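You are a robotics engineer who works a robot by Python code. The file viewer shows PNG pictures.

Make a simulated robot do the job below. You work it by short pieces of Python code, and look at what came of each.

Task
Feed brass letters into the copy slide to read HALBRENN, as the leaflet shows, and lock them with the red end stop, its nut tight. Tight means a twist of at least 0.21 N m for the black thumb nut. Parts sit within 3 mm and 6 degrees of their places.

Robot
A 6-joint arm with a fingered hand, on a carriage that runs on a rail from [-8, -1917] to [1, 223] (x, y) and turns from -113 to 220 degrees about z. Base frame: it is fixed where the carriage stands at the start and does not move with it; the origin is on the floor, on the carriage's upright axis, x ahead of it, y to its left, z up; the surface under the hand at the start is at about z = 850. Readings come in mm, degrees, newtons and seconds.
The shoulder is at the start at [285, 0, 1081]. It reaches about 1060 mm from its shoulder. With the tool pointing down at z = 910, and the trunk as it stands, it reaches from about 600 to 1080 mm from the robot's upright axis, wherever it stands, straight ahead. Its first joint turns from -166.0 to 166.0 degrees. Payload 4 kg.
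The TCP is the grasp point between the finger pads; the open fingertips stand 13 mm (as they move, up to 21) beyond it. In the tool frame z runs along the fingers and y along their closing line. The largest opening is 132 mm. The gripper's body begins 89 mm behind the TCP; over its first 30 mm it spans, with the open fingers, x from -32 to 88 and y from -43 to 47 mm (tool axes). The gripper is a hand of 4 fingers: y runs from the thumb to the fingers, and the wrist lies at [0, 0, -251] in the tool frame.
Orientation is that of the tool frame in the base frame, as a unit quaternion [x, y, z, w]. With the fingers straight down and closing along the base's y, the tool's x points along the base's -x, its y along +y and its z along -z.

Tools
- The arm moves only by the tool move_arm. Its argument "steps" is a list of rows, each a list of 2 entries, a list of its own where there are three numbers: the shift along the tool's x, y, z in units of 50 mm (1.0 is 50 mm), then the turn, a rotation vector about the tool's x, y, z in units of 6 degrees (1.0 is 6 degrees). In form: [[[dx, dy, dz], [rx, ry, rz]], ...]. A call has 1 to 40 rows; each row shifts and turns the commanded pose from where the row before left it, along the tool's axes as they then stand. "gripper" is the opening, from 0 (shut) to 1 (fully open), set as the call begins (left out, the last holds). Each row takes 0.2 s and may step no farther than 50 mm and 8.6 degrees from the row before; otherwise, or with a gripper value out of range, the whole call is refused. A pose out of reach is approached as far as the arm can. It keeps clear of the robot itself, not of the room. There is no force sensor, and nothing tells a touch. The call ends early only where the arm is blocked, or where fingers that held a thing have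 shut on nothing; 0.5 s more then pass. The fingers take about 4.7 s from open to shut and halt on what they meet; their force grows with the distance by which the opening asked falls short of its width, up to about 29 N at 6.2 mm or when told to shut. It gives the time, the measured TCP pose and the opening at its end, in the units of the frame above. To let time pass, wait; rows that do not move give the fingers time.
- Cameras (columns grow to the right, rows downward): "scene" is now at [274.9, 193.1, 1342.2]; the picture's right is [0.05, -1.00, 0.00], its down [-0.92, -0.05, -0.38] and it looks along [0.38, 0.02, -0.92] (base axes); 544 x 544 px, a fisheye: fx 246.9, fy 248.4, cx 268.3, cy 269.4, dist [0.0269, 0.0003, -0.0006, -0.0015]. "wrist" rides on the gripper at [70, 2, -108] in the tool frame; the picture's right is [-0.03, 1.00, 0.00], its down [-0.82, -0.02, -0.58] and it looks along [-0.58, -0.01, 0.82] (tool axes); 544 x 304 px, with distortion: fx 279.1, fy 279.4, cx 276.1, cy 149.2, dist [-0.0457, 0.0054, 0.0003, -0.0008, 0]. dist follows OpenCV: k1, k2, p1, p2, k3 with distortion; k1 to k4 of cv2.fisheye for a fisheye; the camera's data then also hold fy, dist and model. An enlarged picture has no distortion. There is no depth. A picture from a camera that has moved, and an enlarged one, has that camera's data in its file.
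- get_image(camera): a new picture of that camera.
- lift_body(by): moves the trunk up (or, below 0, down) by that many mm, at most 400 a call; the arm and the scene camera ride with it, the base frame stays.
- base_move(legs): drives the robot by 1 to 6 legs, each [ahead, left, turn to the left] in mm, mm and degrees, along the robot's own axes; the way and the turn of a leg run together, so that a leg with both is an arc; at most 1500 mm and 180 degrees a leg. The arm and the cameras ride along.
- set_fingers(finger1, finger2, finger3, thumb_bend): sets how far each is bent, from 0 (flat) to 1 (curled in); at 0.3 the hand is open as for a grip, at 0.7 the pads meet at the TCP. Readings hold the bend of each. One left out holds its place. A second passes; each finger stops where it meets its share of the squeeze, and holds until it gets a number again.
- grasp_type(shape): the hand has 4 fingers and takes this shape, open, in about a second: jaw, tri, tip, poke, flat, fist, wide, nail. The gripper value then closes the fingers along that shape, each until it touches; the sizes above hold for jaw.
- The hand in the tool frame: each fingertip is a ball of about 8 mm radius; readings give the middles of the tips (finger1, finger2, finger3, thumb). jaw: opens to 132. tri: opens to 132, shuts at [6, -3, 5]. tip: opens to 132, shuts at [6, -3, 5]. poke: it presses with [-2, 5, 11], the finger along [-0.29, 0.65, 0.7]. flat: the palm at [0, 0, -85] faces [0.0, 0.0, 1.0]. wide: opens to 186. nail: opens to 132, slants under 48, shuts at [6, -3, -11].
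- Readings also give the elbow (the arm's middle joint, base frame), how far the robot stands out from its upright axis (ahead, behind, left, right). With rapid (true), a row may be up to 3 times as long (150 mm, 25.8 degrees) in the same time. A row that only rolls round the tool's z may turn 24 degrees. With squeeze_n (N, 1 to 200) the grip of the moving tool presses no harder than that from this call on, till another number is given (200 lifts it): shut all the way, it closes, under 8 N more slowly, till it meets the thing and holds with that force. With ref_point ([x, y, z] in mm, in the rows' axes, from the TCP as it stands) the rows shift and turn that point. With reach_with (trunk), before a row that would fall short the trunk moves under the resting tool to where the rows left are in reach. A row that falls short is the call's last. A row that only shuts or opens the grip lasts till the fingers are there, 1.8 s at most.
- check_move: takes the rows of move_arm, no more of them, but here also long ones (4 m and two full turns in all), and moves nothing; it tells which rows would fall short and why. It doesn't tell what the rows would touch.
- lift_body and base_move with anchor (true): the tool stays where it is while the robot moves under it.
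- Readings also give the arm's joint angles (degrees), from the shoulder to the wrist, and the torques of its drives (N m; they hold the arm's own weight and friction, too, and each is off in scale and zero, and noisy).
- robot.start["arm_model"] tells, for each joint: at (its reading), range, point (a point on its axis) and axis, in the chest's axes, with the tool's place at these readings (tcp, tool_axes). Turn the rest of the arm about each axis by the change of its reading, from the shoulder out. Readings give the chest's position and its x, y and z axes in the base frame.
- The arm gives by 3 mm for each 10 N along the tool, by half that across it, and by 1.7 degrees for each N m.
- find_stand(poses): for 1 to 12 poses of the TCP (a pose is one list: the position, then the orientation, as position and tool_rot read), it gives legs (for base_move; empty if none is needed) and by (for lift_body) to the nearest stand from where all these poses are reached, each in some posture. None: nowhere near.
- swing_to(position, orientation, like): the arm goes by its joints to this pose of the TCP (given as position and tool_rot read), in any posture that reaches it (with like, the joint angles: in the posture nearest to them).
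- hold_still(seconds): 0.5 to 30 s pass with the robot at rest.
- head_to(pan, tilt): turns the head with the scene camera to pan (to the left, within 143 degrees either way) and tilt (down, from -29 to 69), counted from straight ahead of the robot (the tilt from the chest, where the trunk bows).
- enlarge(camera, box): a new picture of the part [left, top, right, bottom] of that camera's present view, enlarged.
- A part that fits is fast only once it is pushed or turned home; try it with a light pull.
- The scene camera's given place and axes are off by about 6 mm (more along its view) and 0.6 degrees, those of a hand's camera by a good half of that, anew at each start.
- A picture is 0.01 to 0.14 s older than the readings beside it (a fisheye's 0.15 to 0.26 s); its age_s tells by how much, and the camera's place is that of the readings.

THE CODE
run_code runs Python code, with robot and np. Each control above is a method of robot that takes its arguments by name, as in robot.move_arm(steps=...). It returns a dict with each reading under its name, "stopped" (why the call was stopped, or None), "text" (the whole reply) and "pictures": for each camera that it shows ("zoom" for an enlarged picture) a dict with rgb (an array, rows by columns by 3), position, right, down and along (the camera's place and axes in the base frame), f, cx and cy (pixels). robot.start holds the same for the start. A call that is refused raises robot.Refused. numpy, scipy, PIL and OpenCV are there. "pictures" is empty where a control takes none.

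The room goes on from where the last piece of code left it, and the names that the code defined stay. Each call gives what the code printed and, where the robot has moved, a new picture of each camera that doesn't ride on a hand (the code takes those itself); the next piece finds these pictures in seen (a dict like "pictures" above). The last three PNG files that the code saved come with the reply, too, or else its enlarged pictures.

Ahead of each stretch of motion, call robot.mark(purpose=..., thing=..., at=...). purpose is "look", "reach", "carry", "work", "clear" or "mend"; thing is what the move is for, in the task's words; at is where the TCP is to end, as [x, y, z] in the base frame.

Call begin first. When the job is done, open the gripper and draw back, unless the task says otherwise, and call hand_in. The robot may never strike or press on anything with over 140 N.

Request:
begin()

```text
The code runs in /workdir/runs/start0.
time: 0.0
position: [526.5, 123.1, 1165.6]
tool_rot: [0.0, 1.0, 0.0, 0.0]
opening: 132.0
shape: jaw
bend: [0.3, 0.3, 0.3, 0.3]
fingertips: [[18.1, 74.2, 4.7], [-18.2, 73.9, 6.0], [-17.9, -74.3, 4.9], [18.1, -74.4, 5.2]]
joint angles: [-27.1, -18.9, 0.0, 126.7, 0.0, 72.1, -62.9]
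joint torques: [0.35, -2.38, 1.07, -9.73, -0.15, 0.12, 0.11]
elbow: [198.5, -45.1, 1495.4]
trunk travel left (down, up): [-397.0, 232.0]
robot x, y, heading: [2.7, -3.1, -0.0]
stands out: [581.0, 300.0, 454.0, 2147.0]
chest position: [284.3, -0.1, 1082.3]
chest axes: [[1.0, 0.0, 0.0], [0.0, 1.0, 0.0], [0.0, 0.0, 1.0]]
head pan, tilt: [2.9, 67.4]
at 0 s; pictures: scene
```

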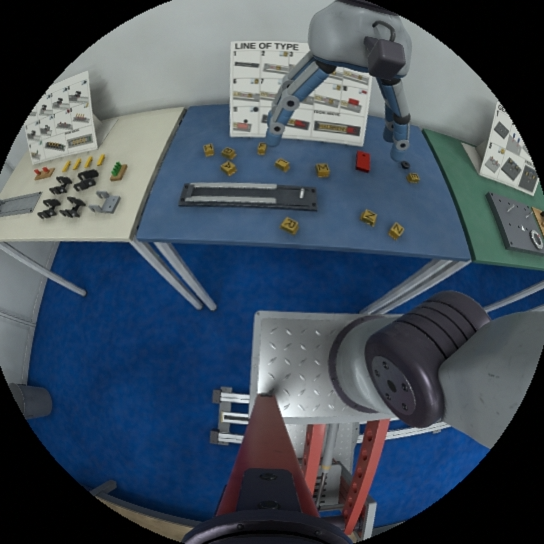

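```python
from PIL import Image
import cv2
print({k:v for k,v in robot.start.items() if k not in ('pictures',)})
def save(p,name):
    Image.fromarray(p['rgb']).save(name)
r=robot.enlarge(camera='scene',box=[220,25,380,155]); save(r['pictures']['zoom'],'a.png')
print(r['text'])
print({k:v for k,v in r['pictures']['zoom'].items() if k!='rgb'}, r['pictures']['zoom']['rgb'].shape)
r=robot.enlarge(camera='scene',box=[170,120,330,250]); save(r['pictures']['zoom'],'b.png')
r=robot.get_image(camera='wrist'); save(r['pictures']['wrist'],'c.png')
print({k:v for k,v in r['pictures']['wrist'].items() if k!='rgb'})
```

```text
{'stopped': None, 'text': 'time: 0.0\nposition: [526.5, 123.1, 1165.6]\ntool_rot: [0.0, 1.0, 0.0, 0.0]\nopening: 132.0\nshape: jaw\nbend: [0.3, 0.3, 0.3, 0.3]\nfingertips: [[18.1, 74.2, 4.7], [-18.2, 73.9, 6.0], [-17.9, -74.3, 4.9], [18.1, -74.4, 5.2]]\njoint angles: [-27.1, -18.9, 0.0, 126.7, 0.0, 72.1, -62.9]\njoint torques: [0.35, -2.38, 1.07, -9.73, -0.15, 0.12, 0.11]\nelbow: [198.5, -45.1, 1495.4]\ntrunk travel left (down, up): [-397.0, 232.0]\nrobot x, y, heading: [2.7, -3.1, -0.0]\nstands out: [581.0, 300.0, 454.0, 2147.0]\nchest position: [284.3, -0.1, 1082.3]\nchest axes: [[1.0, 0.0, 0.0], [0.0, 1.0, 0.0], [0.0, 0.0, 1.0]]\nhead pan, tilt: [2.9, 67.4]', 'time': 0.0, 'position': [526.5, 123.1, 1165.6], 'tool_rot': [0.0, 1.0, 0.0, 0.0], 'opening': 132.0, 'shape': 'jaw', 'bend': [0.3, 0.3, 0.3, 0.3], 'fingertips': [[18.1, 74.2, 4.7], [-18.2, 73.9, 6.0], [-17.9, -74.3, 4.9], [18.1, -74.4, 5.2]], 'joint angles': [-27.1, -18.9, 0.0, 126.7, 0.0, 72.1, -62.9], 'joint torques': [0.35, -2.38, 1.07, -9.73, -0.15, 0.12, 0.11], 'elbow': [198.5, -45.1, 1495.4], 'trunk travel left (down, up)': [-397.0, 232.0], 'robot x, y, heading': [2.7, -3.1, -0.0], 'stands out':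 [581.0, 300.0, 454.0, 2147.0], 'chest position': [284.3, -0.1, 1082.3], 'chest axes': [[1.0, 0.0, 0.0], [0.0, 1.0, 0.0], [0.0, 0.0, 1.0]], 'head pan, tilt': [2.9, 67.4], 'arm_model': {'at': [-27.09, -18.87, 0.0, 126.72, 0.0, 72.15, -62.91], 'range': [[-164.0, 164.0], [-84.0, 118.0], [0.0, 0.0], [2.0, 147.0], [-164.0, 164.0], [-115.0, 115.0], [-172.0, 172.0]], 'point': [[0.0, 0.0, -162.5], [0.0, 0.0, 0.0], [-36.6, -18.7, 120.4], [-88.3, -45.2, 414.2], [24.6, 12.6, 415.4], [241.3, 123.4, 337.0], [241.3, 123.4, 267.0]], 'axis': [[0.0, 0.0, -1.0], [-0.4553, 0.8903, 0.0], [0.0, 0.0, 0.0], [-0.4553, 0.8903, 0.0], [0.8475, 0.4334, -0.3065], [-0.4554, 0.8903, -0.0001], [0.0001, 0.0, -1.0]], 'slides': [False, False, False, False, False, False, False], 'tcp': [241.3, 123.4, 85.7], 'tool_axes': [[-1.0, 0.0, -0.0001], [0.0, 1.0, 0.0], [0.0001, 0.0, -1.0]]}}
2.00 times; it has an f, cx and cy of its own
{'position': array([ 274.9,  193.1, 1342.2]), 'right': array([ 0.0503, -0.9987,  0.    ]), 'down': array([-0.9219, -0.0465, -0.3845]), 'along': array([ 0.384 ,  0.0194, -0.9231]), 'f': 492.8, 'cx': 162.2, 'cy': 787.9, 'age_s': 0.19} (544, 544, 3)
{'position': array([ 455.4,  123.7, 1274.7]), 'right': array([2.520e-02, 9.997e-01, 5.000e-04]), 'down': array([ 0.8158, -0.0208,  0.578 ]), 'along': array([ 0.5779, -0.0142, -0.8161]), 'f': 279.1, 'cx': 276.1, 'cy': 149.2, 'fy': 279.4, 'dist': array([-0.0457,  0.0054,  0.0003, -0.0008,  0.    ]), 'model': 'radial', 'age_s': 0.034}
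at 0 s; pictures: a.png, b.png, c.png
```

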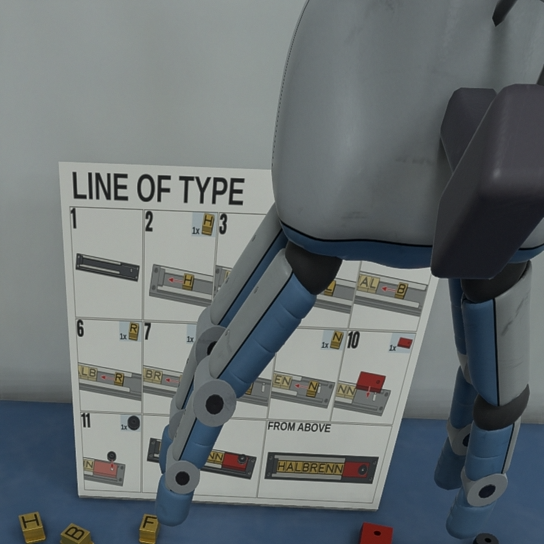

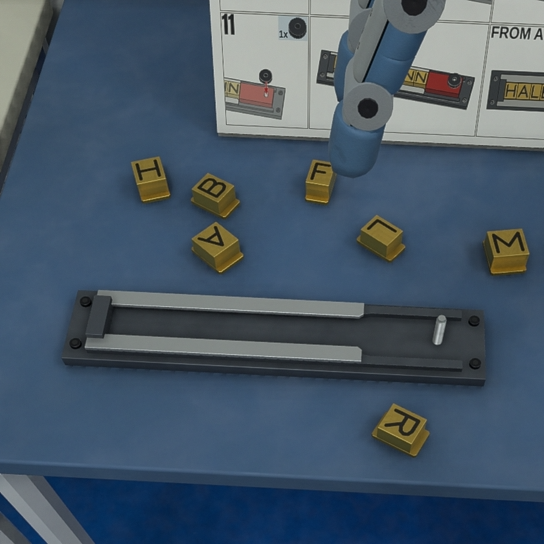

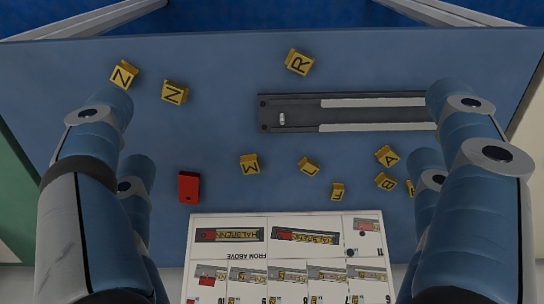

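```python
def zoom(cam,box,name=None,scale=1):
    r=robot.enlarge(camera=cam,box=box); p=r['pictures']['zoom']
    if name:
        im=Image.fromarray(p['rgb'])
        if scale!=1: im=im.resize((int(im.width*scale),int(im.height*scale)),Image.LANCZOS)
        im.save(name)
    return p
zoom('scene',[225,45,300,120],'a.png',2)
zoom('scene',[295,65,375,145],'b.png',2)
p=zoom('wrist',[180,205,390,304]); print(p['rgb'].shape)
Image.fromarray(p['rgb'][::-1,::-1]).resize((1088,int(p['rgb'].shape[0]*2)),Image.LANCZOS).save('c.png')
```

```text
(307, 544, 3)
at 0 s; pictures: a.png, b.png, c.png
```

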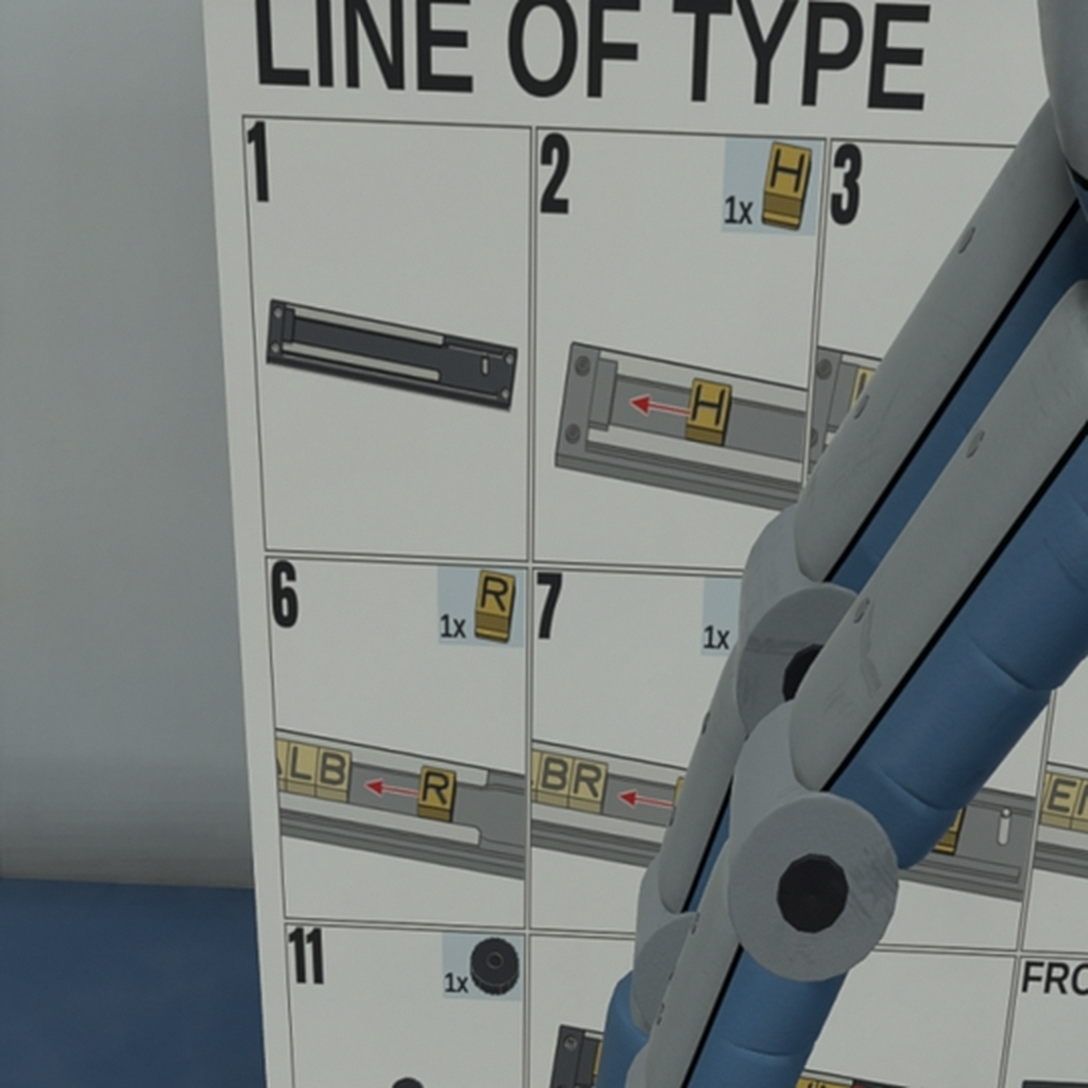

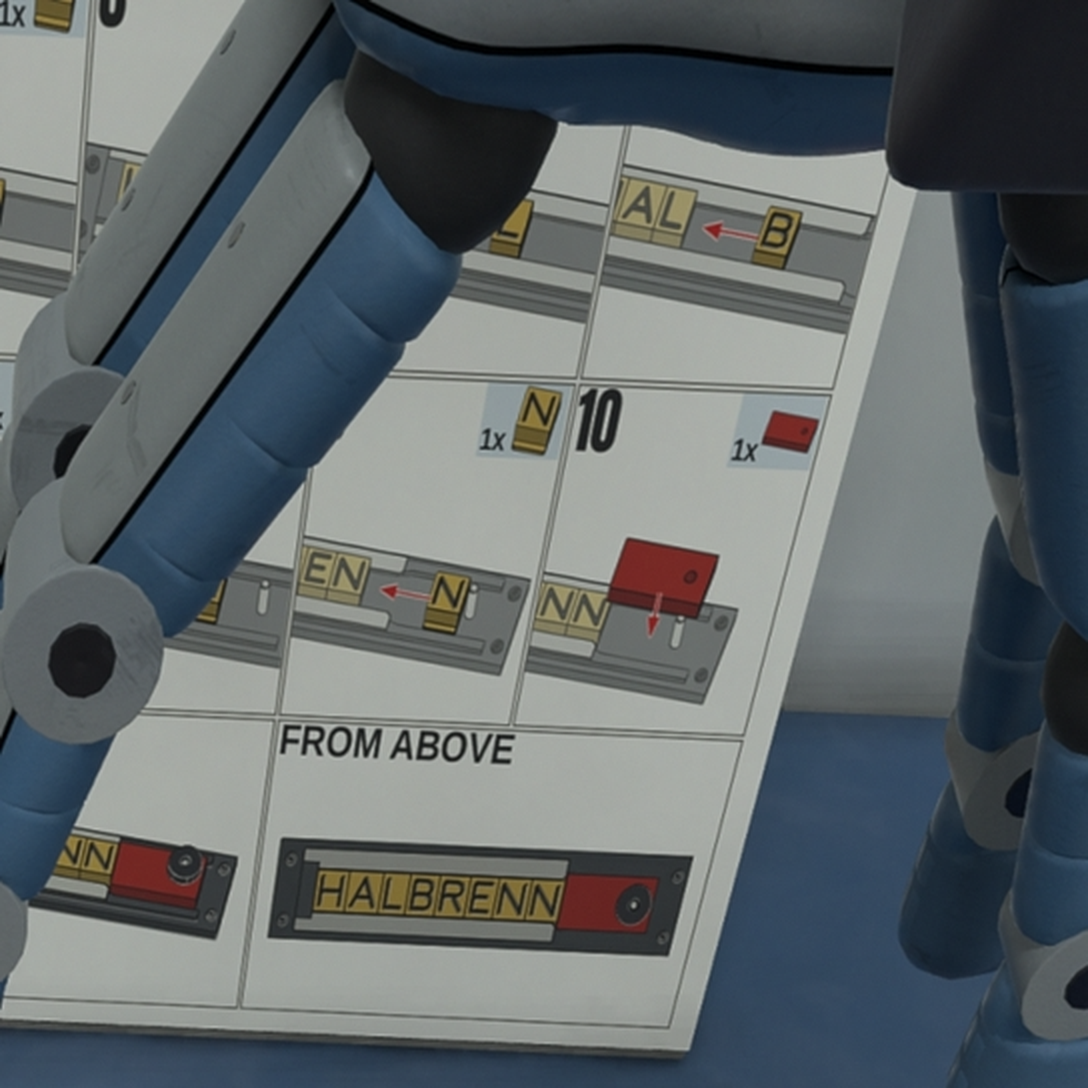

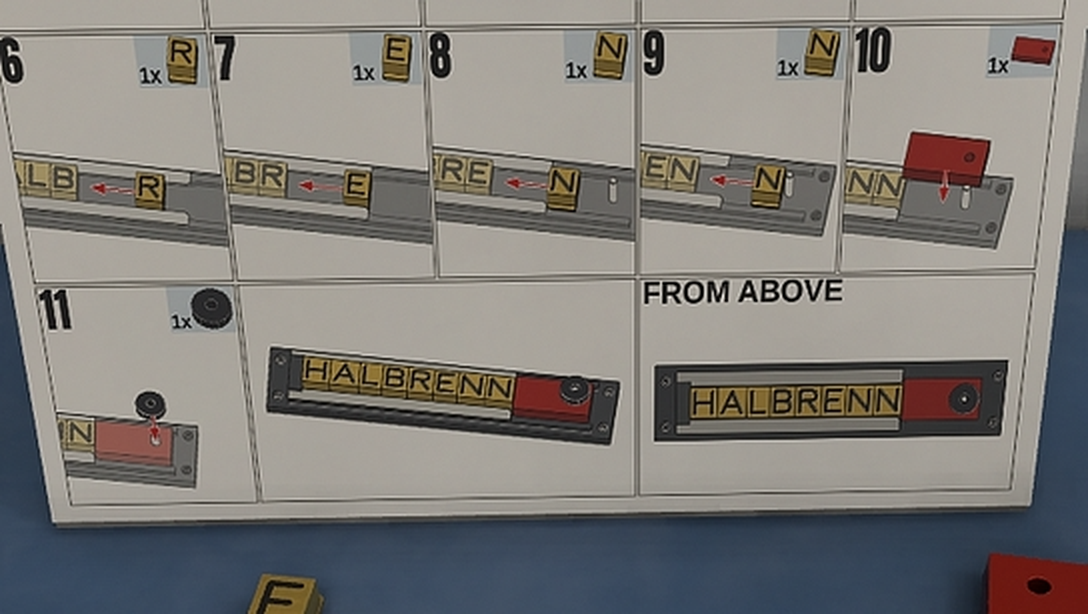

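```python
Z={}
Z['right']=zoom('scene',[340,140,440,245],'a.png',2)
Z['slideR']=zoom('scene',[265,170,325,230],'b.png',2)
Z['slideL']=zoom('scene',[175,135,255,215],'c.png',2)
```

```text
at 0 s; pictures: a.png, b.png, c.png
```

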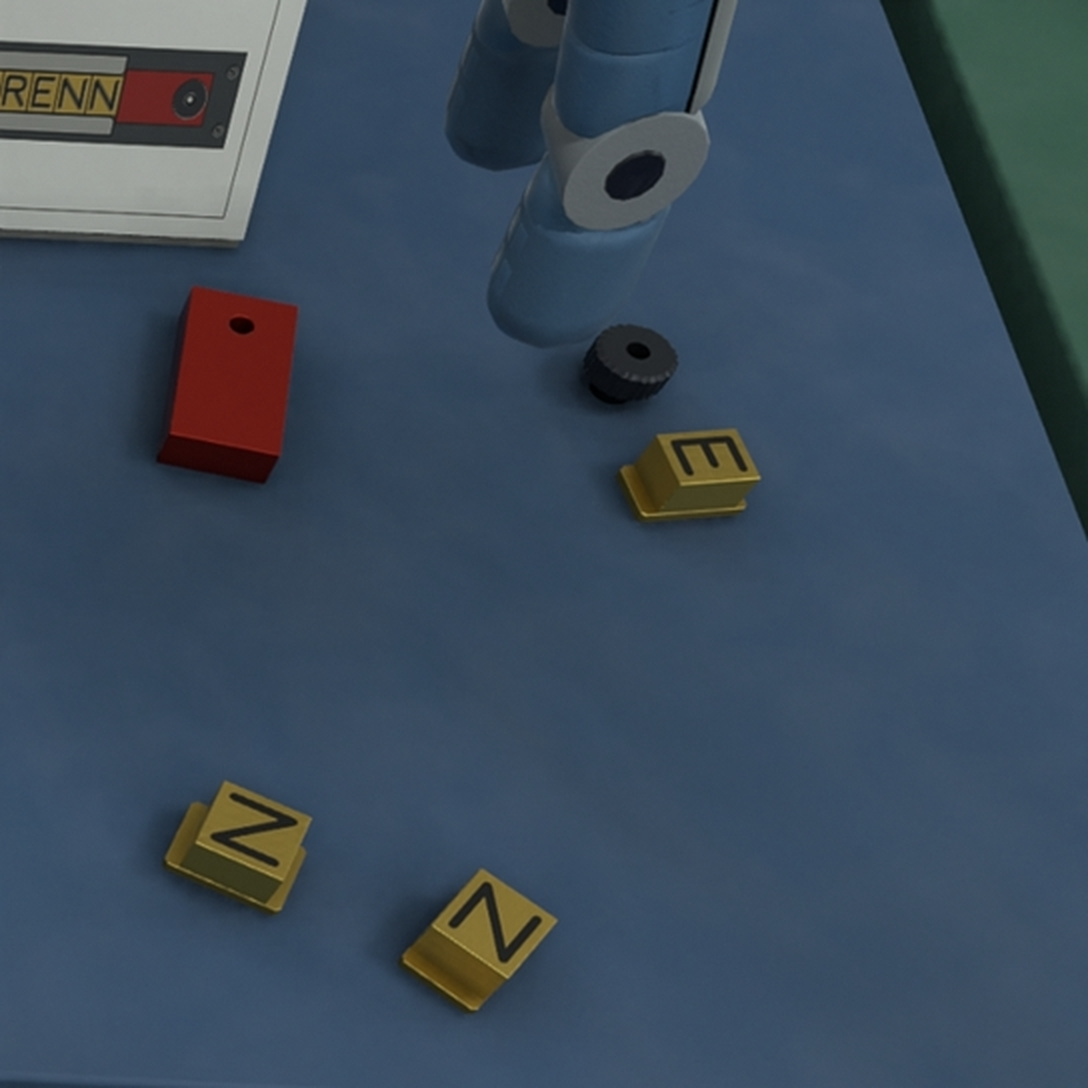

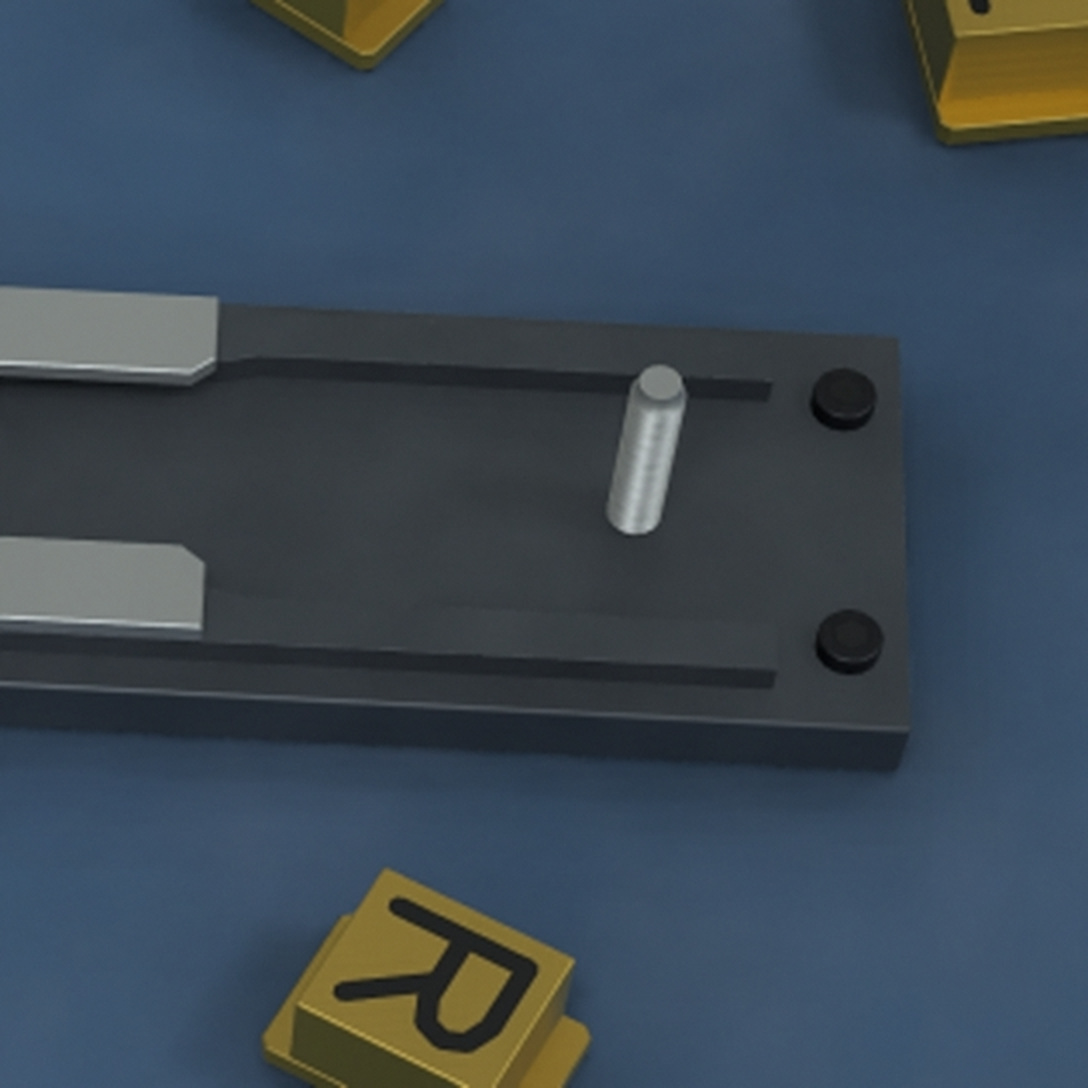

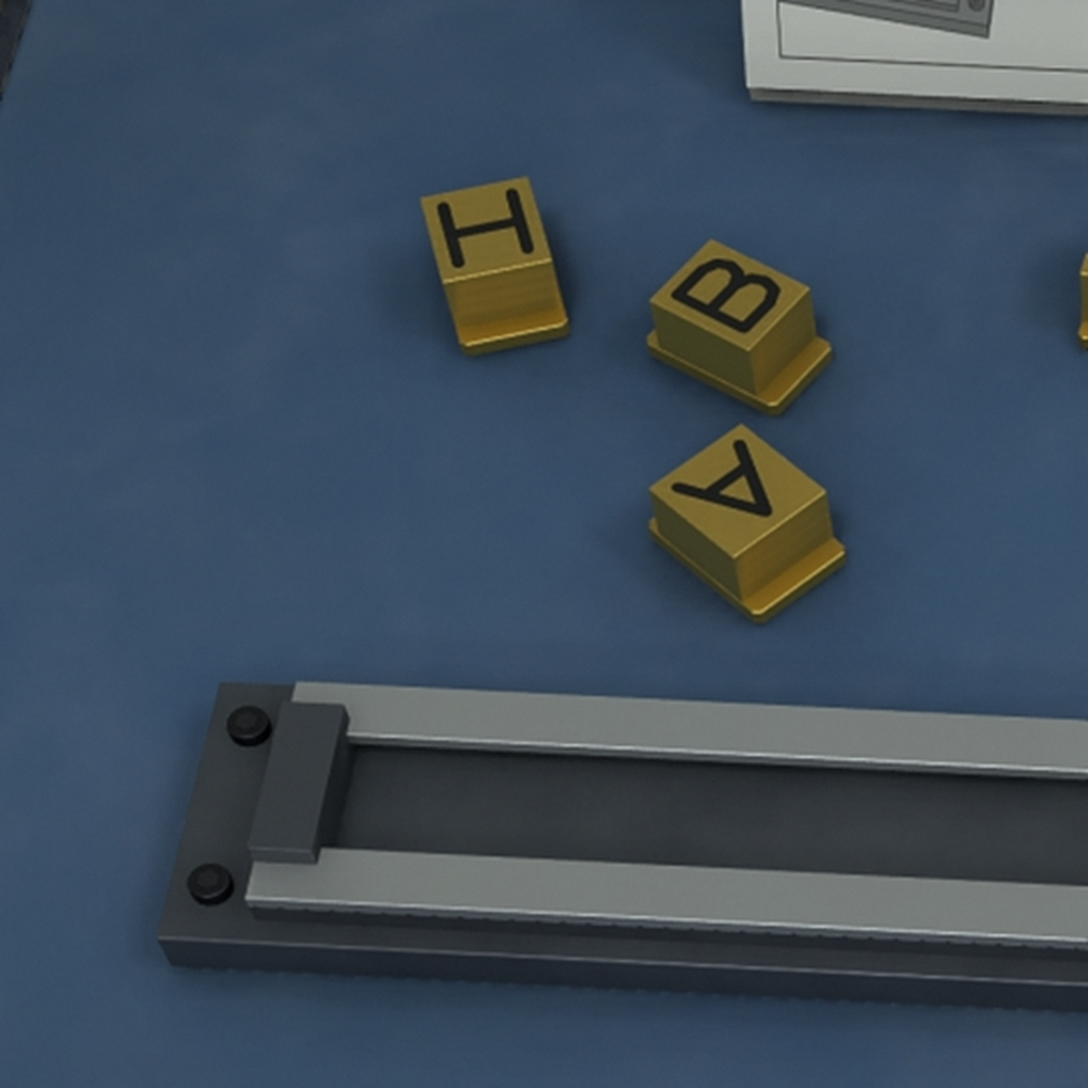

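```python
from scipy.spatial.transform import Rotation as Rot
from scipy.optimize import least_squares
np.set_printoptions(precision=2,suppress=True)
def ray(p,u,v,s=1):
    u=(u+0.5)/s-0.5; v=(v+0.5)/s-0.5
    d=p['along']+p['right']*(u-p['cx'])/p['f']+p['down']*(v-p['cy'])/p.get('fy',p['f'])
    return np.array(p['position'],float),d/np.linalg.norm(d)
def unp(p,u,v,z,s=1):
    o,d=ray(p,u,v,s); return o+d*(z-o[2])/d[2]
def proj(p,X,s=1):
    d=np.array(X,float)-p['position']
    z=d@p['along']
    u=p['cx']+p['f']*(d@p['right'])/z; v=p['cy']+p.get('fy',p['f'])*(d@p['down'])/z
    return np.stack([(u+0.5)*s-0.5,(v+0.5)*s-0.5],-1)
def tri(rays):
    A=np.zeros((3,3));b=np.zeros(3)
    for o,d in rays:
        M=np.eye(3)-np.outer(d,d);A+=M;b+=M@o
    X=np.linalg.solve(A,b)
    return X,[round(float(np.linalg.norm(np.cross(X-o,d))),2) for o,d in rays]
Z['wR']=zoom('wrist',[250,80,350,140],'a.png',2)
Z['wL']=zoom('wrist',[295,135,425,205],'b.png',2)
Z['wN']=zoom('wrist',[100,50,200,110],'c.png',2)
for k in Z: print(k,Z[k]['f'],Z[k]['cx'],Z[k]['cy'],Z[k]['rgb'].shape)
```

```text
right 882.7 -264.3 619.1 (544, 544, 3)
slideR 2025.5 37.6 867.5 (544, 544, 3)
slideL 1346.9 603.3 843.7 (544, 544, 3)
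wR 1419.8 149.3 353.8 (307, 544, 3)
wL 1147.0 -77.8 66.9 (307, 544, 3)
wN 1380.6 906.1 501.7 (307, 544, 3)
at 0 s; pictures: a.png, b.png, c.png
```

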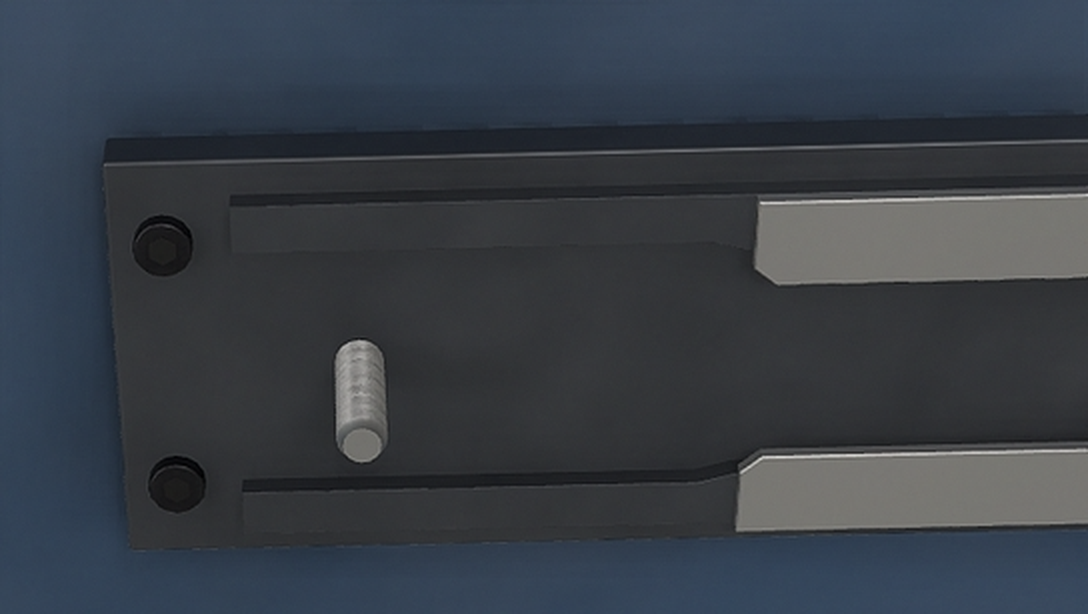

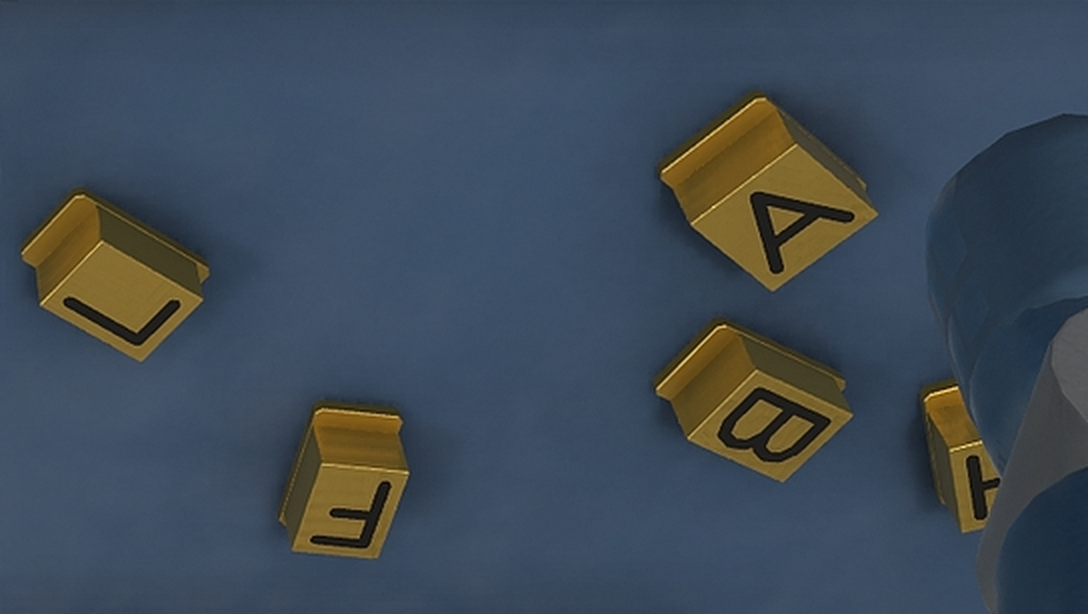

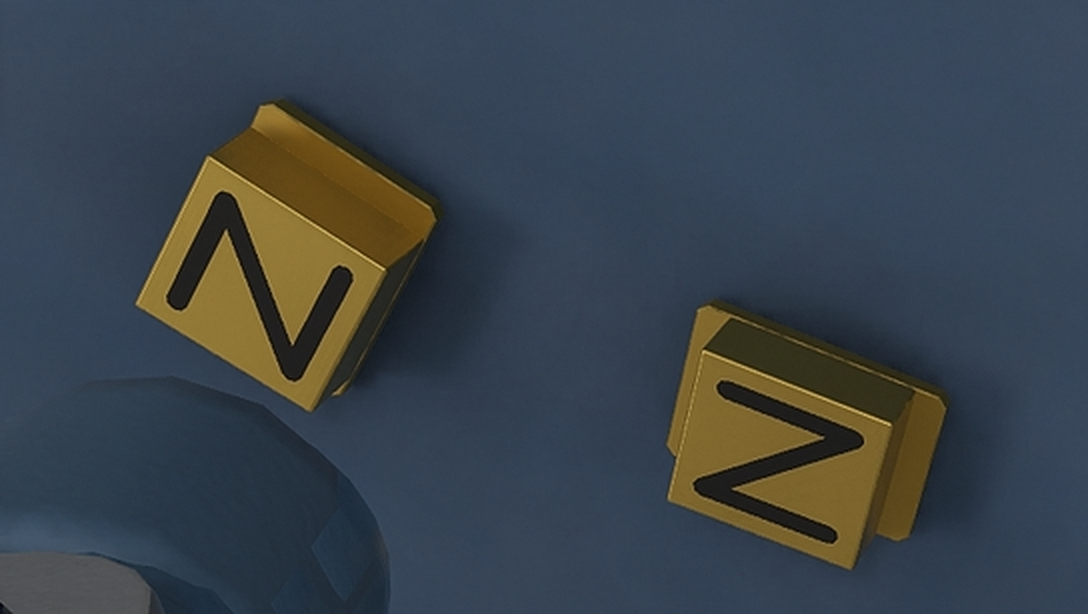

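```python
pairs={
'studtop':('slideR',660,383,'wR',362,444),
'studbase':('slideR',634,512,'wR',359,360),
'pl_nr_top':('slideR',908,730,'wR',104,164),
'pl_nr_bot':('slideR',897,769,'wR',106,139),
'pl_fr_top':('slideR',898,339,'wR',130,548),
'rail_n':('slideR',202,626,'wR',759,201),
'rail_f':('slideR',219,297,'wR',736,531),
'A_f':('slideL',742,424,'wL',773,292),
'A_r':('slideL',826,494,'wL',692,223),
'A_n':('slideL',737,556,'wL',797,146),
'A_l':('slideL',650,490,'wL',879,213),
'B_f':('slideL',711,240,'wL',783,482),
'B_r':('slideL',810,289,'wL',687,436),
'B_n':('slideL',750,349,'wL',757,368),
'B_l':('slideL',650,300,'wL',854,414),
'N1a':('right',226,781,'wN',852,570),
'N1b':('right',312,817,'wN',668,499),
'N1c':('right',284,880,'wN',703,351),
'N1d':('right',195,842,'wN',891,425),
'N2a':('right',483,869,'wN',312,411),
'N2b':('right',557,920,'wN',136,303),
'N2c':('right',508,978,'wN',208,156),
'N2d':('right',433,925,'wN',386,269),
}
for k,(a,u,v,b,u2,v2) in pairs.items():
    print(k,*tri([ray(Z[a],u,v,2),ray(Z[b],u2,v2,2)]))
```

```text
studtop [687.87 128.44 872.56] [0.2, 0.2]
studbase [687.76 128.55 844.24] [0.3, 0.3]
pl_nr_top [652.02  87.19 841.04] [0.45, 0.45]
pl_nr_bot [651.74  87.07 831.78] [0.49, 0.49]
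pl_fr_top [727.21  86.67 839.9 ] [0.16, 0.16]
rail_n [655.13 193.32 854.45] [0.45, 0.45]
rail_f [717.82 193.4  853.6 ] [0.08, 0.08]
A_f [800.66 332.11 858.78] [0.06, 0.06]
A_r [780.58 309.82 857.63] [0.01, 0.01]
A_n [757.63 328.05 860.09] [0.04, 0.04]
A_l [777.66 351.25 859.36] [0.22, 0.22]
B_f [861.39 346.96 859.36] [0.02, 0.02]
B_r [845.09 320.19 859.73] [0.19, 0.19]
B_n [822.13 332.1  861.36] [0.32, 0.32]
B_l [837.92 358.8  860.87] [0.27, 0.27]
N1a [664.78 -46.29 844.05] [0.32, 0.32]
N1b [650.04 -73.23 845.77] [0.67, 0.67]
N1c [624.29 -60.7  845.54] [0.67, 0.67]
N1d [637.9  -32.76 845.62] [0.77, 0.77]
N2a [ 633.93 -129.32  843.05] [0.71, 0.71]
N2b [ 614.2  -150.13  844.33] [1.2, 1.2]
N2c [ 590.69 -129.71  844.76] [1.13, 1.13]
N2d [ 609.3  -107.78  845.39] [0.83, 0.83]
at 0 s; pictures: none, as the robot has not moved
```

```python
# single-view sizes, table assumed at 850
def height(p,base_uv,top_uv,zb,s=2):
    B=unp(p,*base_uv,zb,s)
    zs=np.arange(zb-5,zb+60,0.05)
    e=[np.linalg.norm(proj(p,[B[0],B[1],z],s)-top_uv) for z in zs]
    return B,zs[int(np.argmin(e))]-zb,min(e)
print('plate',height(Z['slideR'],(897,769),(908,730),850),height(Z['wR'],(106,139),(104,164),850))
print('stud',height(Z['slideR'],(634,512),(660,383),860),height(Z['wR'],(359,360),(362,444),860))
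print('wall',height(Z['slideR'],(772,687),(777,670),860))
print('A',height(Z['wL'],(773,106),(797,146),853))
for nm,pts in {'H':[(421,198),(527,177),(552,259),(443,282)],'A':[(742,424),(826,494),(737,556),(650,490)],'B':[(711,240),(810,289),(750,349),(650,300)]}.items():
    P=np.array([unp(Z['slideL'],u,v,872,2) for u,v in pts]);print(nm,P.mean(0),np.linalg.norm(P-np.roll(P,1,0),axis=1),np.degrees(np.arctan2(*(P[0]-P[3])[1::-1])))
P=np.array([unp(Z['wL'],u,v,872,2) for u,v in [(773,292),(692,223),(797,146),(879,213)]]);print('Aw',P.mean(0),np.linalg.norm(P-np.roll(P,1,0),axis=1))
print('leaflet',unp(Z['slideL'],750,100,850,2),unp(Z['right'],240,245,850,2))
def Rdown(yaw):
    c,s=np.cos(np.radians(yaw)),np.sin(np.radians(yaw))
    return np.array([[c,s,0],[s,-c,0],[0,0,-1.]])
print(Rot.from_matrix(Rdown(180)).as_quat())
def pose(p,yaw): return list(map(float,p))+list(map(float,Rot.from_matrix(Rdown(yaw)).as_quat()))
print(robot.find_stand(poses=[pose([830,400,870],90),pose([600,-110,870],49),pose([595,150,870],-25),pose([680,160,880],90),pose([680,400,880],90),pose([780,-200,870],0),pose([600,-110,950],49),pose([595,150,950],-25)])['text'])
```

```text
plate (array([638.5 ,  91.28, 850.  ]), np.float64(9.24999999998704), np.float64(0.7821896864385292)) (array([643.46,  88.15, 850.  ]), np.float64(9.399999999986903), np.float64(1.40105959957212))
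stud (array([674.88, 130.84, 860.  ]), np.float64(27.549999999970396), np.float64(1.5384409678833408)) (array([679.09, 128.11, 860.  ]), np.float64(27.49999999997044), np.float64(0.04368903251348115))
wall (array([644.5, 111. , 860. ]), np.float64(3.9999999999918145), np.float64(0.9173861606573648))
A (array([751.57, 323.79, 853.  ]), np.float64(15.4499999999814), np.float64(0.8861129666711689))
H [847.14 398.34 872.  ] [29.81 26.36 29.48 26.75] 19.496796507333226
A [765.61 326.69 872.  ] [28.71 30.26 27.05 29.47] -41.21008695097977
B [828.14 336.12 872.  ] [24.13 30.   23.77 29.85] -30.441836811576806
Aw [768.89 323.78 872.  ] [28.85 29.9  27.75 28.89]
leaflet [924.31 345.95 850.  ] [919.02 -77.8  850.  ]
[0. 1. 0. 0.]
legs: [[0.3, 69.9, 0.0]]
by: 0.0
at 0 s; pictures: scene
```

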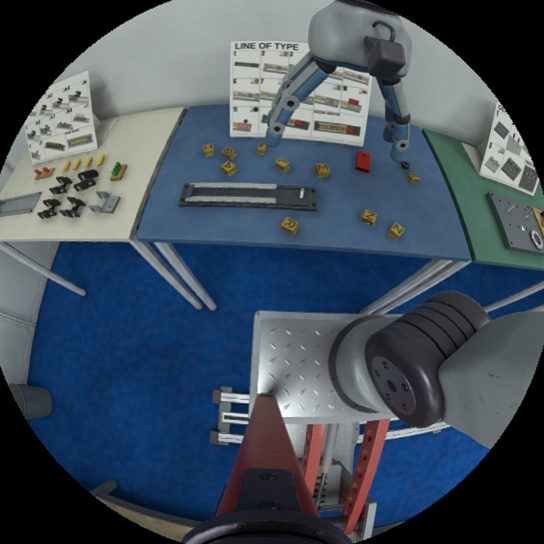

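```python
CMD={'p':np.array(robot.start['position'],float),'R':Rdown(180)}
LOG=[]
def rows_from(poses,p0=None,R0=None):
    p=CMD['p'].copy() if p0 is None else p0; R=CMD['R'].copy() if R0 is None else R0
    rows=[]
    for q,S in poses:
        rows.append([list(map(float,R.T@(q-p)/50)),list(map(float,np.degrees(Rot.from_matrix(R.T@S).as_rotvec())/6))]); p,R=q,S
    return rows
for q,y in [([847,398,870],110),([600,-110,870],49),([595,150,870],-25),([680,160,880],90),([680,400,880],90),([780,-200,870],0),([768,325,870],-41)]:
    r=robot.check_move(steps=rows_from([(np.array(q,float)+[0,0,80],Rdown((y+180)/2)),(np.array(q,float),Rdown(y))]))
    print(q,y,r['text'].replace('\n',' | '), robot.find_stand(poses=[pose(q,y)])['text'].replace('\n',' '))
```

```text
[847, 398, 870] 110 every row is in reach | fingertips at the last pose, as now bent (base frame): [[910.0, 440.0, 866.0], [923.0, 407.0, 866.0], [783.0, 356.0, 866.0], [771.0, 390.0, 866.0]] legs: [[0.3, 69.9, 0.0]] by: -100.0
[600, -110, 870] 49 every row is in reach | fingertips at the last pose, as now bent (base frame): [[668.0, -145.0, 866.0], [644.0, -172.0, 866.0], [532.0, -75.0, 866.0], [556.0, -48.0, 866.0]] legs: [] by: 0.0
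[595, 150, 870] -25 every row is in reach | fingertips at the last pose, as now bent (base frame): [[580.0, 76.0, 866.0], [547.0, 91.0, 866.0], [610.0, 225.0, 866.0], [642.0, 210.0, 866.0]] legs: [] by: 0.0
[680, 160, 880] 90 every row is in reach | fingertips at the last pose, as now bent (base frame): [[754.0, 178.0, 876.0], [754.0, 142.0, 876.0], [606.0, 142.0, 876.0], [606.0, 178.0, 876.0]] legs: [] by: 0.0
[680, 400, 880] 90 every row is in reach | fingertips at the last pose, as now bent (base frame): [[754.0, 418.0, 876.0], [754.0, 382.0, 876.0], [606.0, 382.0, 876.0], [606.0, 418.0, 876.0]] legs: [] by: 0.0
[780, -200, 870] 0 every row is in reach | fingertips at the last pose, as now bent (base frame): [[798.0, -274.0, 866.0], [762.0, -274.0, 866.0], [762.0, -126.0, 866.0], [798.0, -126.0, 866.0]] legs: [] by: 0.0
[768, 325, 870] -41 every row is in reach | fingertips at the last pose, as now bent (base frame): [[733.0, 258.0, 866.0], [706.0, 281.0, 866.0], [803.0, 393.0, 866.0], [830.0, 369.0, 866.0]] legs: [] by: 0.0
at 0 s; pictures: scene
```

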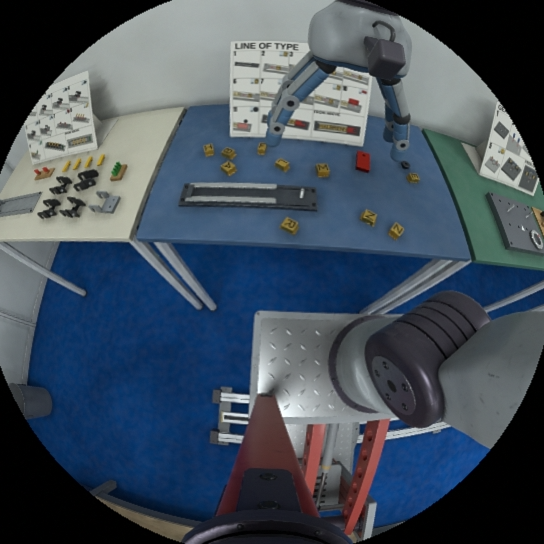

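```python
Z['s_all0']=zoom('scene',[170,120,330,250])
Z['wRed0']=zoom('wrist',[160,145,280,215])
Z['wRl0']=zoom('wrist',[260,35,340,85])
Z['sR0']=zoom('scene',[265,200,315,250])
Z['sLM0']=zoom('scene',[250,125,340,195])
robot.mark(purpose='reach',thing='brass letter H',at=[847,398,872])
r=robot.grasp_type(shape='tip'); print(r['text'])
w=robot.get_image(camera='wrist'); Image.fromarray(w['pictures']['wrist']['rgb']).resize((1088,608),Image.LANCZOS).save('a.png'); print(w['text'])
print({k:v for k,v in w['pictures']['wrist'].items() if k!='rgb'})
```

```text
time: 0.9
position: [526.5, 123.1, 1165.6]
tool_rot: [0.0, 1.0, 0.0, 0.0]
opening: 132.0
shape: tip
bend: [0.3, 0.3, 0.3, 0.3]
fingertips: [[18.1, 74.2, 4.7], [-18.2, 73.9, 6.0], [-17.9, -74.3, 4.9], [18.1, -74.4, 5.2]]
joint angles: [-27.1, -18.9, 0.0, 126.7, 0.0, 72.1, -62.9]
joint torques: [0.29, -2.32, 1.11, -9.66, -0.18, 0.12, 0.08]
elbow: [198.5, -45.1, 1495.4]
trunk travel left (down, up): [-397.0, 232.0]
robot x, y, heading: [2.7, -3.1, -0.0]
stands out: [581.0, 300.0, 454.0, 2147.0]
chest position: [284.3, -0.1, 1082.3]
chest axes: [[1.0, 0.0, 0.0], [0.0, 1.0, 0.0], [0.0, 0.0, 1.0]]
head pan, tilt: [2.9, 67.4]
taken
{'position': array([ 455.4,  123.7, 1274.7]), 'right': array([0.03, 1.  , 0.  ]), 'down': array([ 0.82, -0.02,  0.58]), 'along': array([ 0.58, -0.01, -0.82]), 'f': 279.1, 'cx': 276.1, 'cy': 149.2, 'fy': 279.4, 'dist': array([-0.05,  0.01,  0.  , -0.  ,  0.  ]), 'model': 'radial', 'age_s': 0.037}
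at 1 s; pictures: scene, a.png
```

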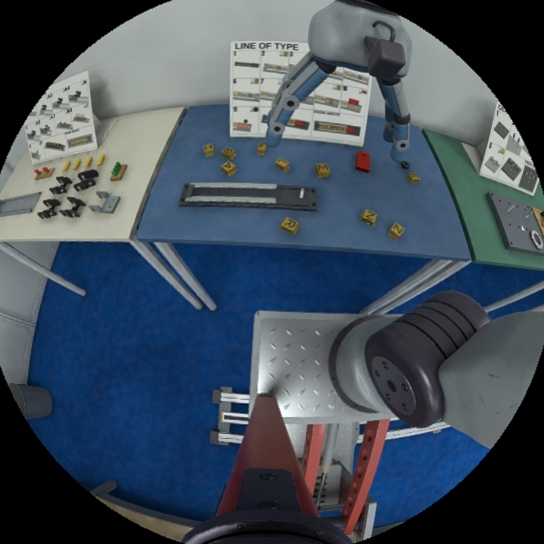

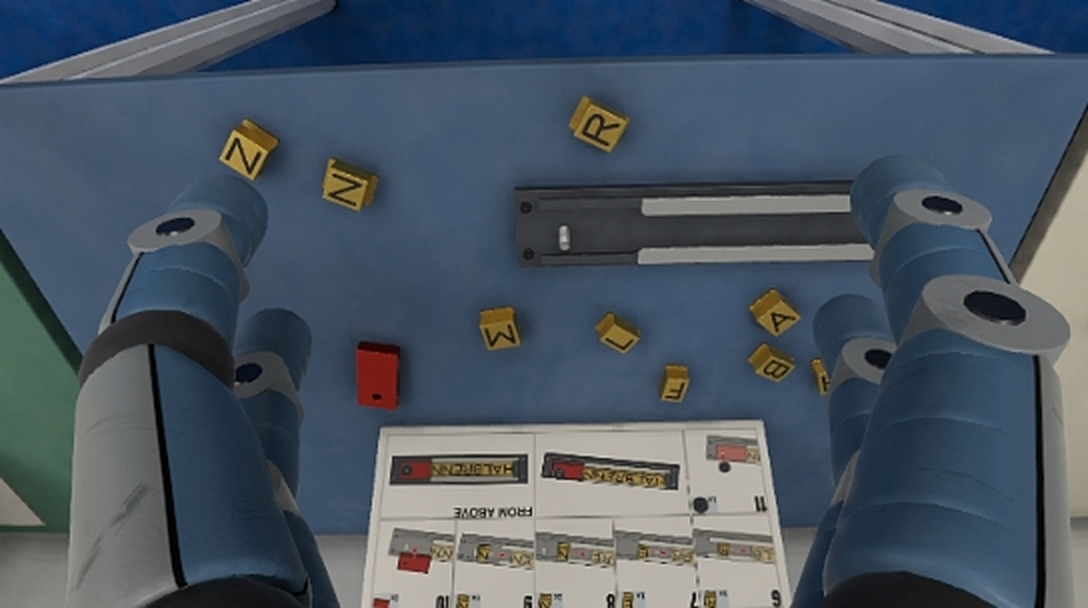

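```python
CMD['yaw']=180.
LAST={'r':robot.start}
def yaw_of(R): return np.degrees(np.arctan2(R[1,0],R[0,0]))
def send(poses,quiet=False,**kw):
    # poses: list of (p,yaw) or (p,yaw,R)
    out=None
    for i in range(0,len(poses),40):
        part=poses[i:i+40]
        P=[(np.array(a[0],float),a[2] if len(a)>2 else Rdown(a[1])) for a in part]
        out=robot.move_arm(steps=rows_from(P),**kw)
        CMD['p'],CMD['R']=P[-1]; CMD['yaw']=part[-1][1]
        LAST['r']=out
        Rm=Rot.from_quat(out['tool_rot']).as_matrix()
        LOG.append((CMD['p'].copy(),CMD['R'].copy(),{k:v for k,v in out.items() if k!='pictures'}))
        if not quiet or out['stopped']:
            print('t',out['time'],'cmd',CMD['p'],round(CMD['yaw'],1),'err',np.array(out['position'])-CMD['p'],'rot',np.degrees(Rot.from_matrix(Rm@CMD['R'].T).as_rotvec()),'open',out['opening'],'stopped',out['stopped'])
        if out['stopped']: break
    return out
def line(p1,y1,p0=None,y0=None,step=40,dstep=8.3,n=None,ease=False):
    p0=CMD['p'] if p0 is None else np.array(p0,float); y0=CMD['yaw'] if y0 is None else y0
    p1=np.array(p1,float)
    if n is None: n=max(1,int(np.ceil(np.linalg.norm(p1-p0)/step)),int(np.ceil(abs(y1-y0)/dstep)))
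    return [(p0+(p1-p0)*k/n,y0+(y1-y0)*k/n) for k in range(1,n+1)]
def wrist(name='a.png',s=2):
    w=robot.get_image(camera='wrist')['pictures']['wrist']
    if name: Image.fromarray(w['rgb']).resize((544*s,304*s),Image.LANCZOS).save(name)
    return w
r=send(line([680,255,1050],148,n=9),gripper=0.36)
print(r['text']); print(r['pictures'].keys())
w=wrist(); print(w['position'])
```

```text
t 3.5 cmd [ 680.  255. 1050.] 148.0 err [0.3 1.3 1.3] rot [-0.11  0.03  0.06] open 47.4 stopped None
time: 3.5
position: [680.3, 256.3, 1051.3]
tool_rot: [0.275, 0.961, -0.001, 0.0]
opening: 47.4
shape: tip
bend: [0.56, 0.56, 0.56, 0.56]
fingertips: [[18.3, 30.8, 4.0], [-18.1, 31.3, 5.2], [-18.4, -30.9, 5.3], [17.7, -32.1, 5.7]]
joint angles: [-33.0, 13.6, 0.0, 111.0, -0.1, 55.4, -24.9]
joint torques: [0.68, -16.63, 1.21, -9.11, -0.17, 0.16, 0.08]
elbow: [402.1, 78.3, 1485.5]
joints allow a turn about the tool's z of: [190.0, -140.0]
trunk travel left (down, up): [-397.0, 232.0]
robot x, y, heading: [2.7, -3.1, -0.0]
stands out: [742.0, 300.0, 454.0, 2147.0]
chest position: [284.2, -0.1, 1082.3]
chest axes: [[1.0, 0.0, 0.0], [0.0, 1.0, 0.0], [0.0, 0.0, 1.0]]
head pan, tilt: [2.9, 67.4]
dict_keys([])
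[ 620.3  294.2 1160.6]
at 4 s; pictures: scene, a.png
```

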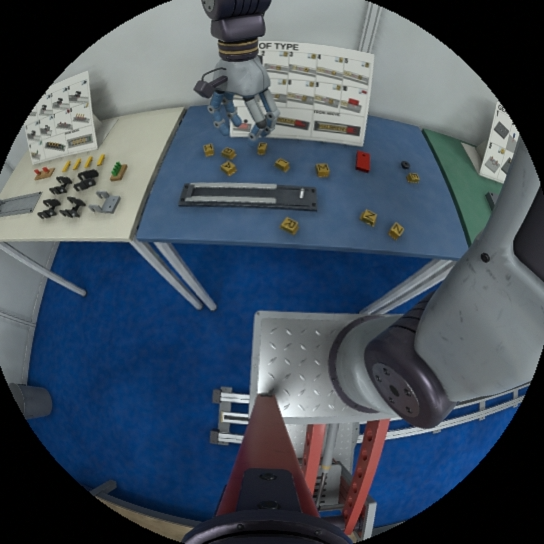

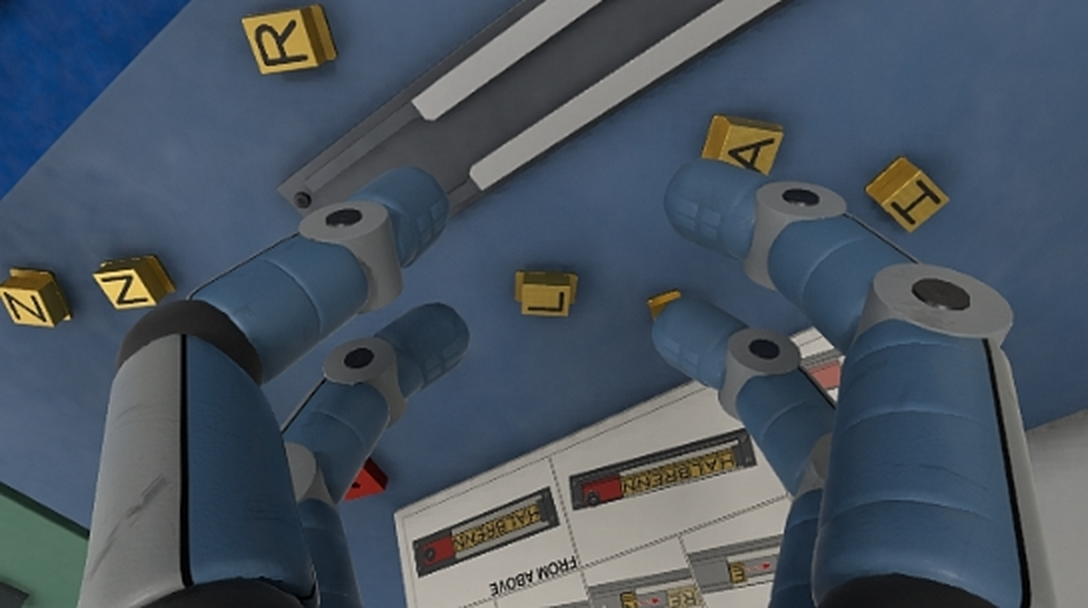

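```python
Z['w1rail']=zoom('wrist',[110,0,290,115],'a.png',2)
Z['w1H']=zoom('wrist',[340,45,490,125],'b.png',2)
Z['s1hand']=zoom('scene',[200,70,290,160],'c.png',2)
Z['w1L']=zoom('wrist',[225,120,325,175])
Z['w1N']=zoom('wrist',[0,115,100,172])
Z['w1tips']=zoom('wrist',[160,70,400,205])
```

```text
at 4 s; pictures: a.png, b.png, c.png
```

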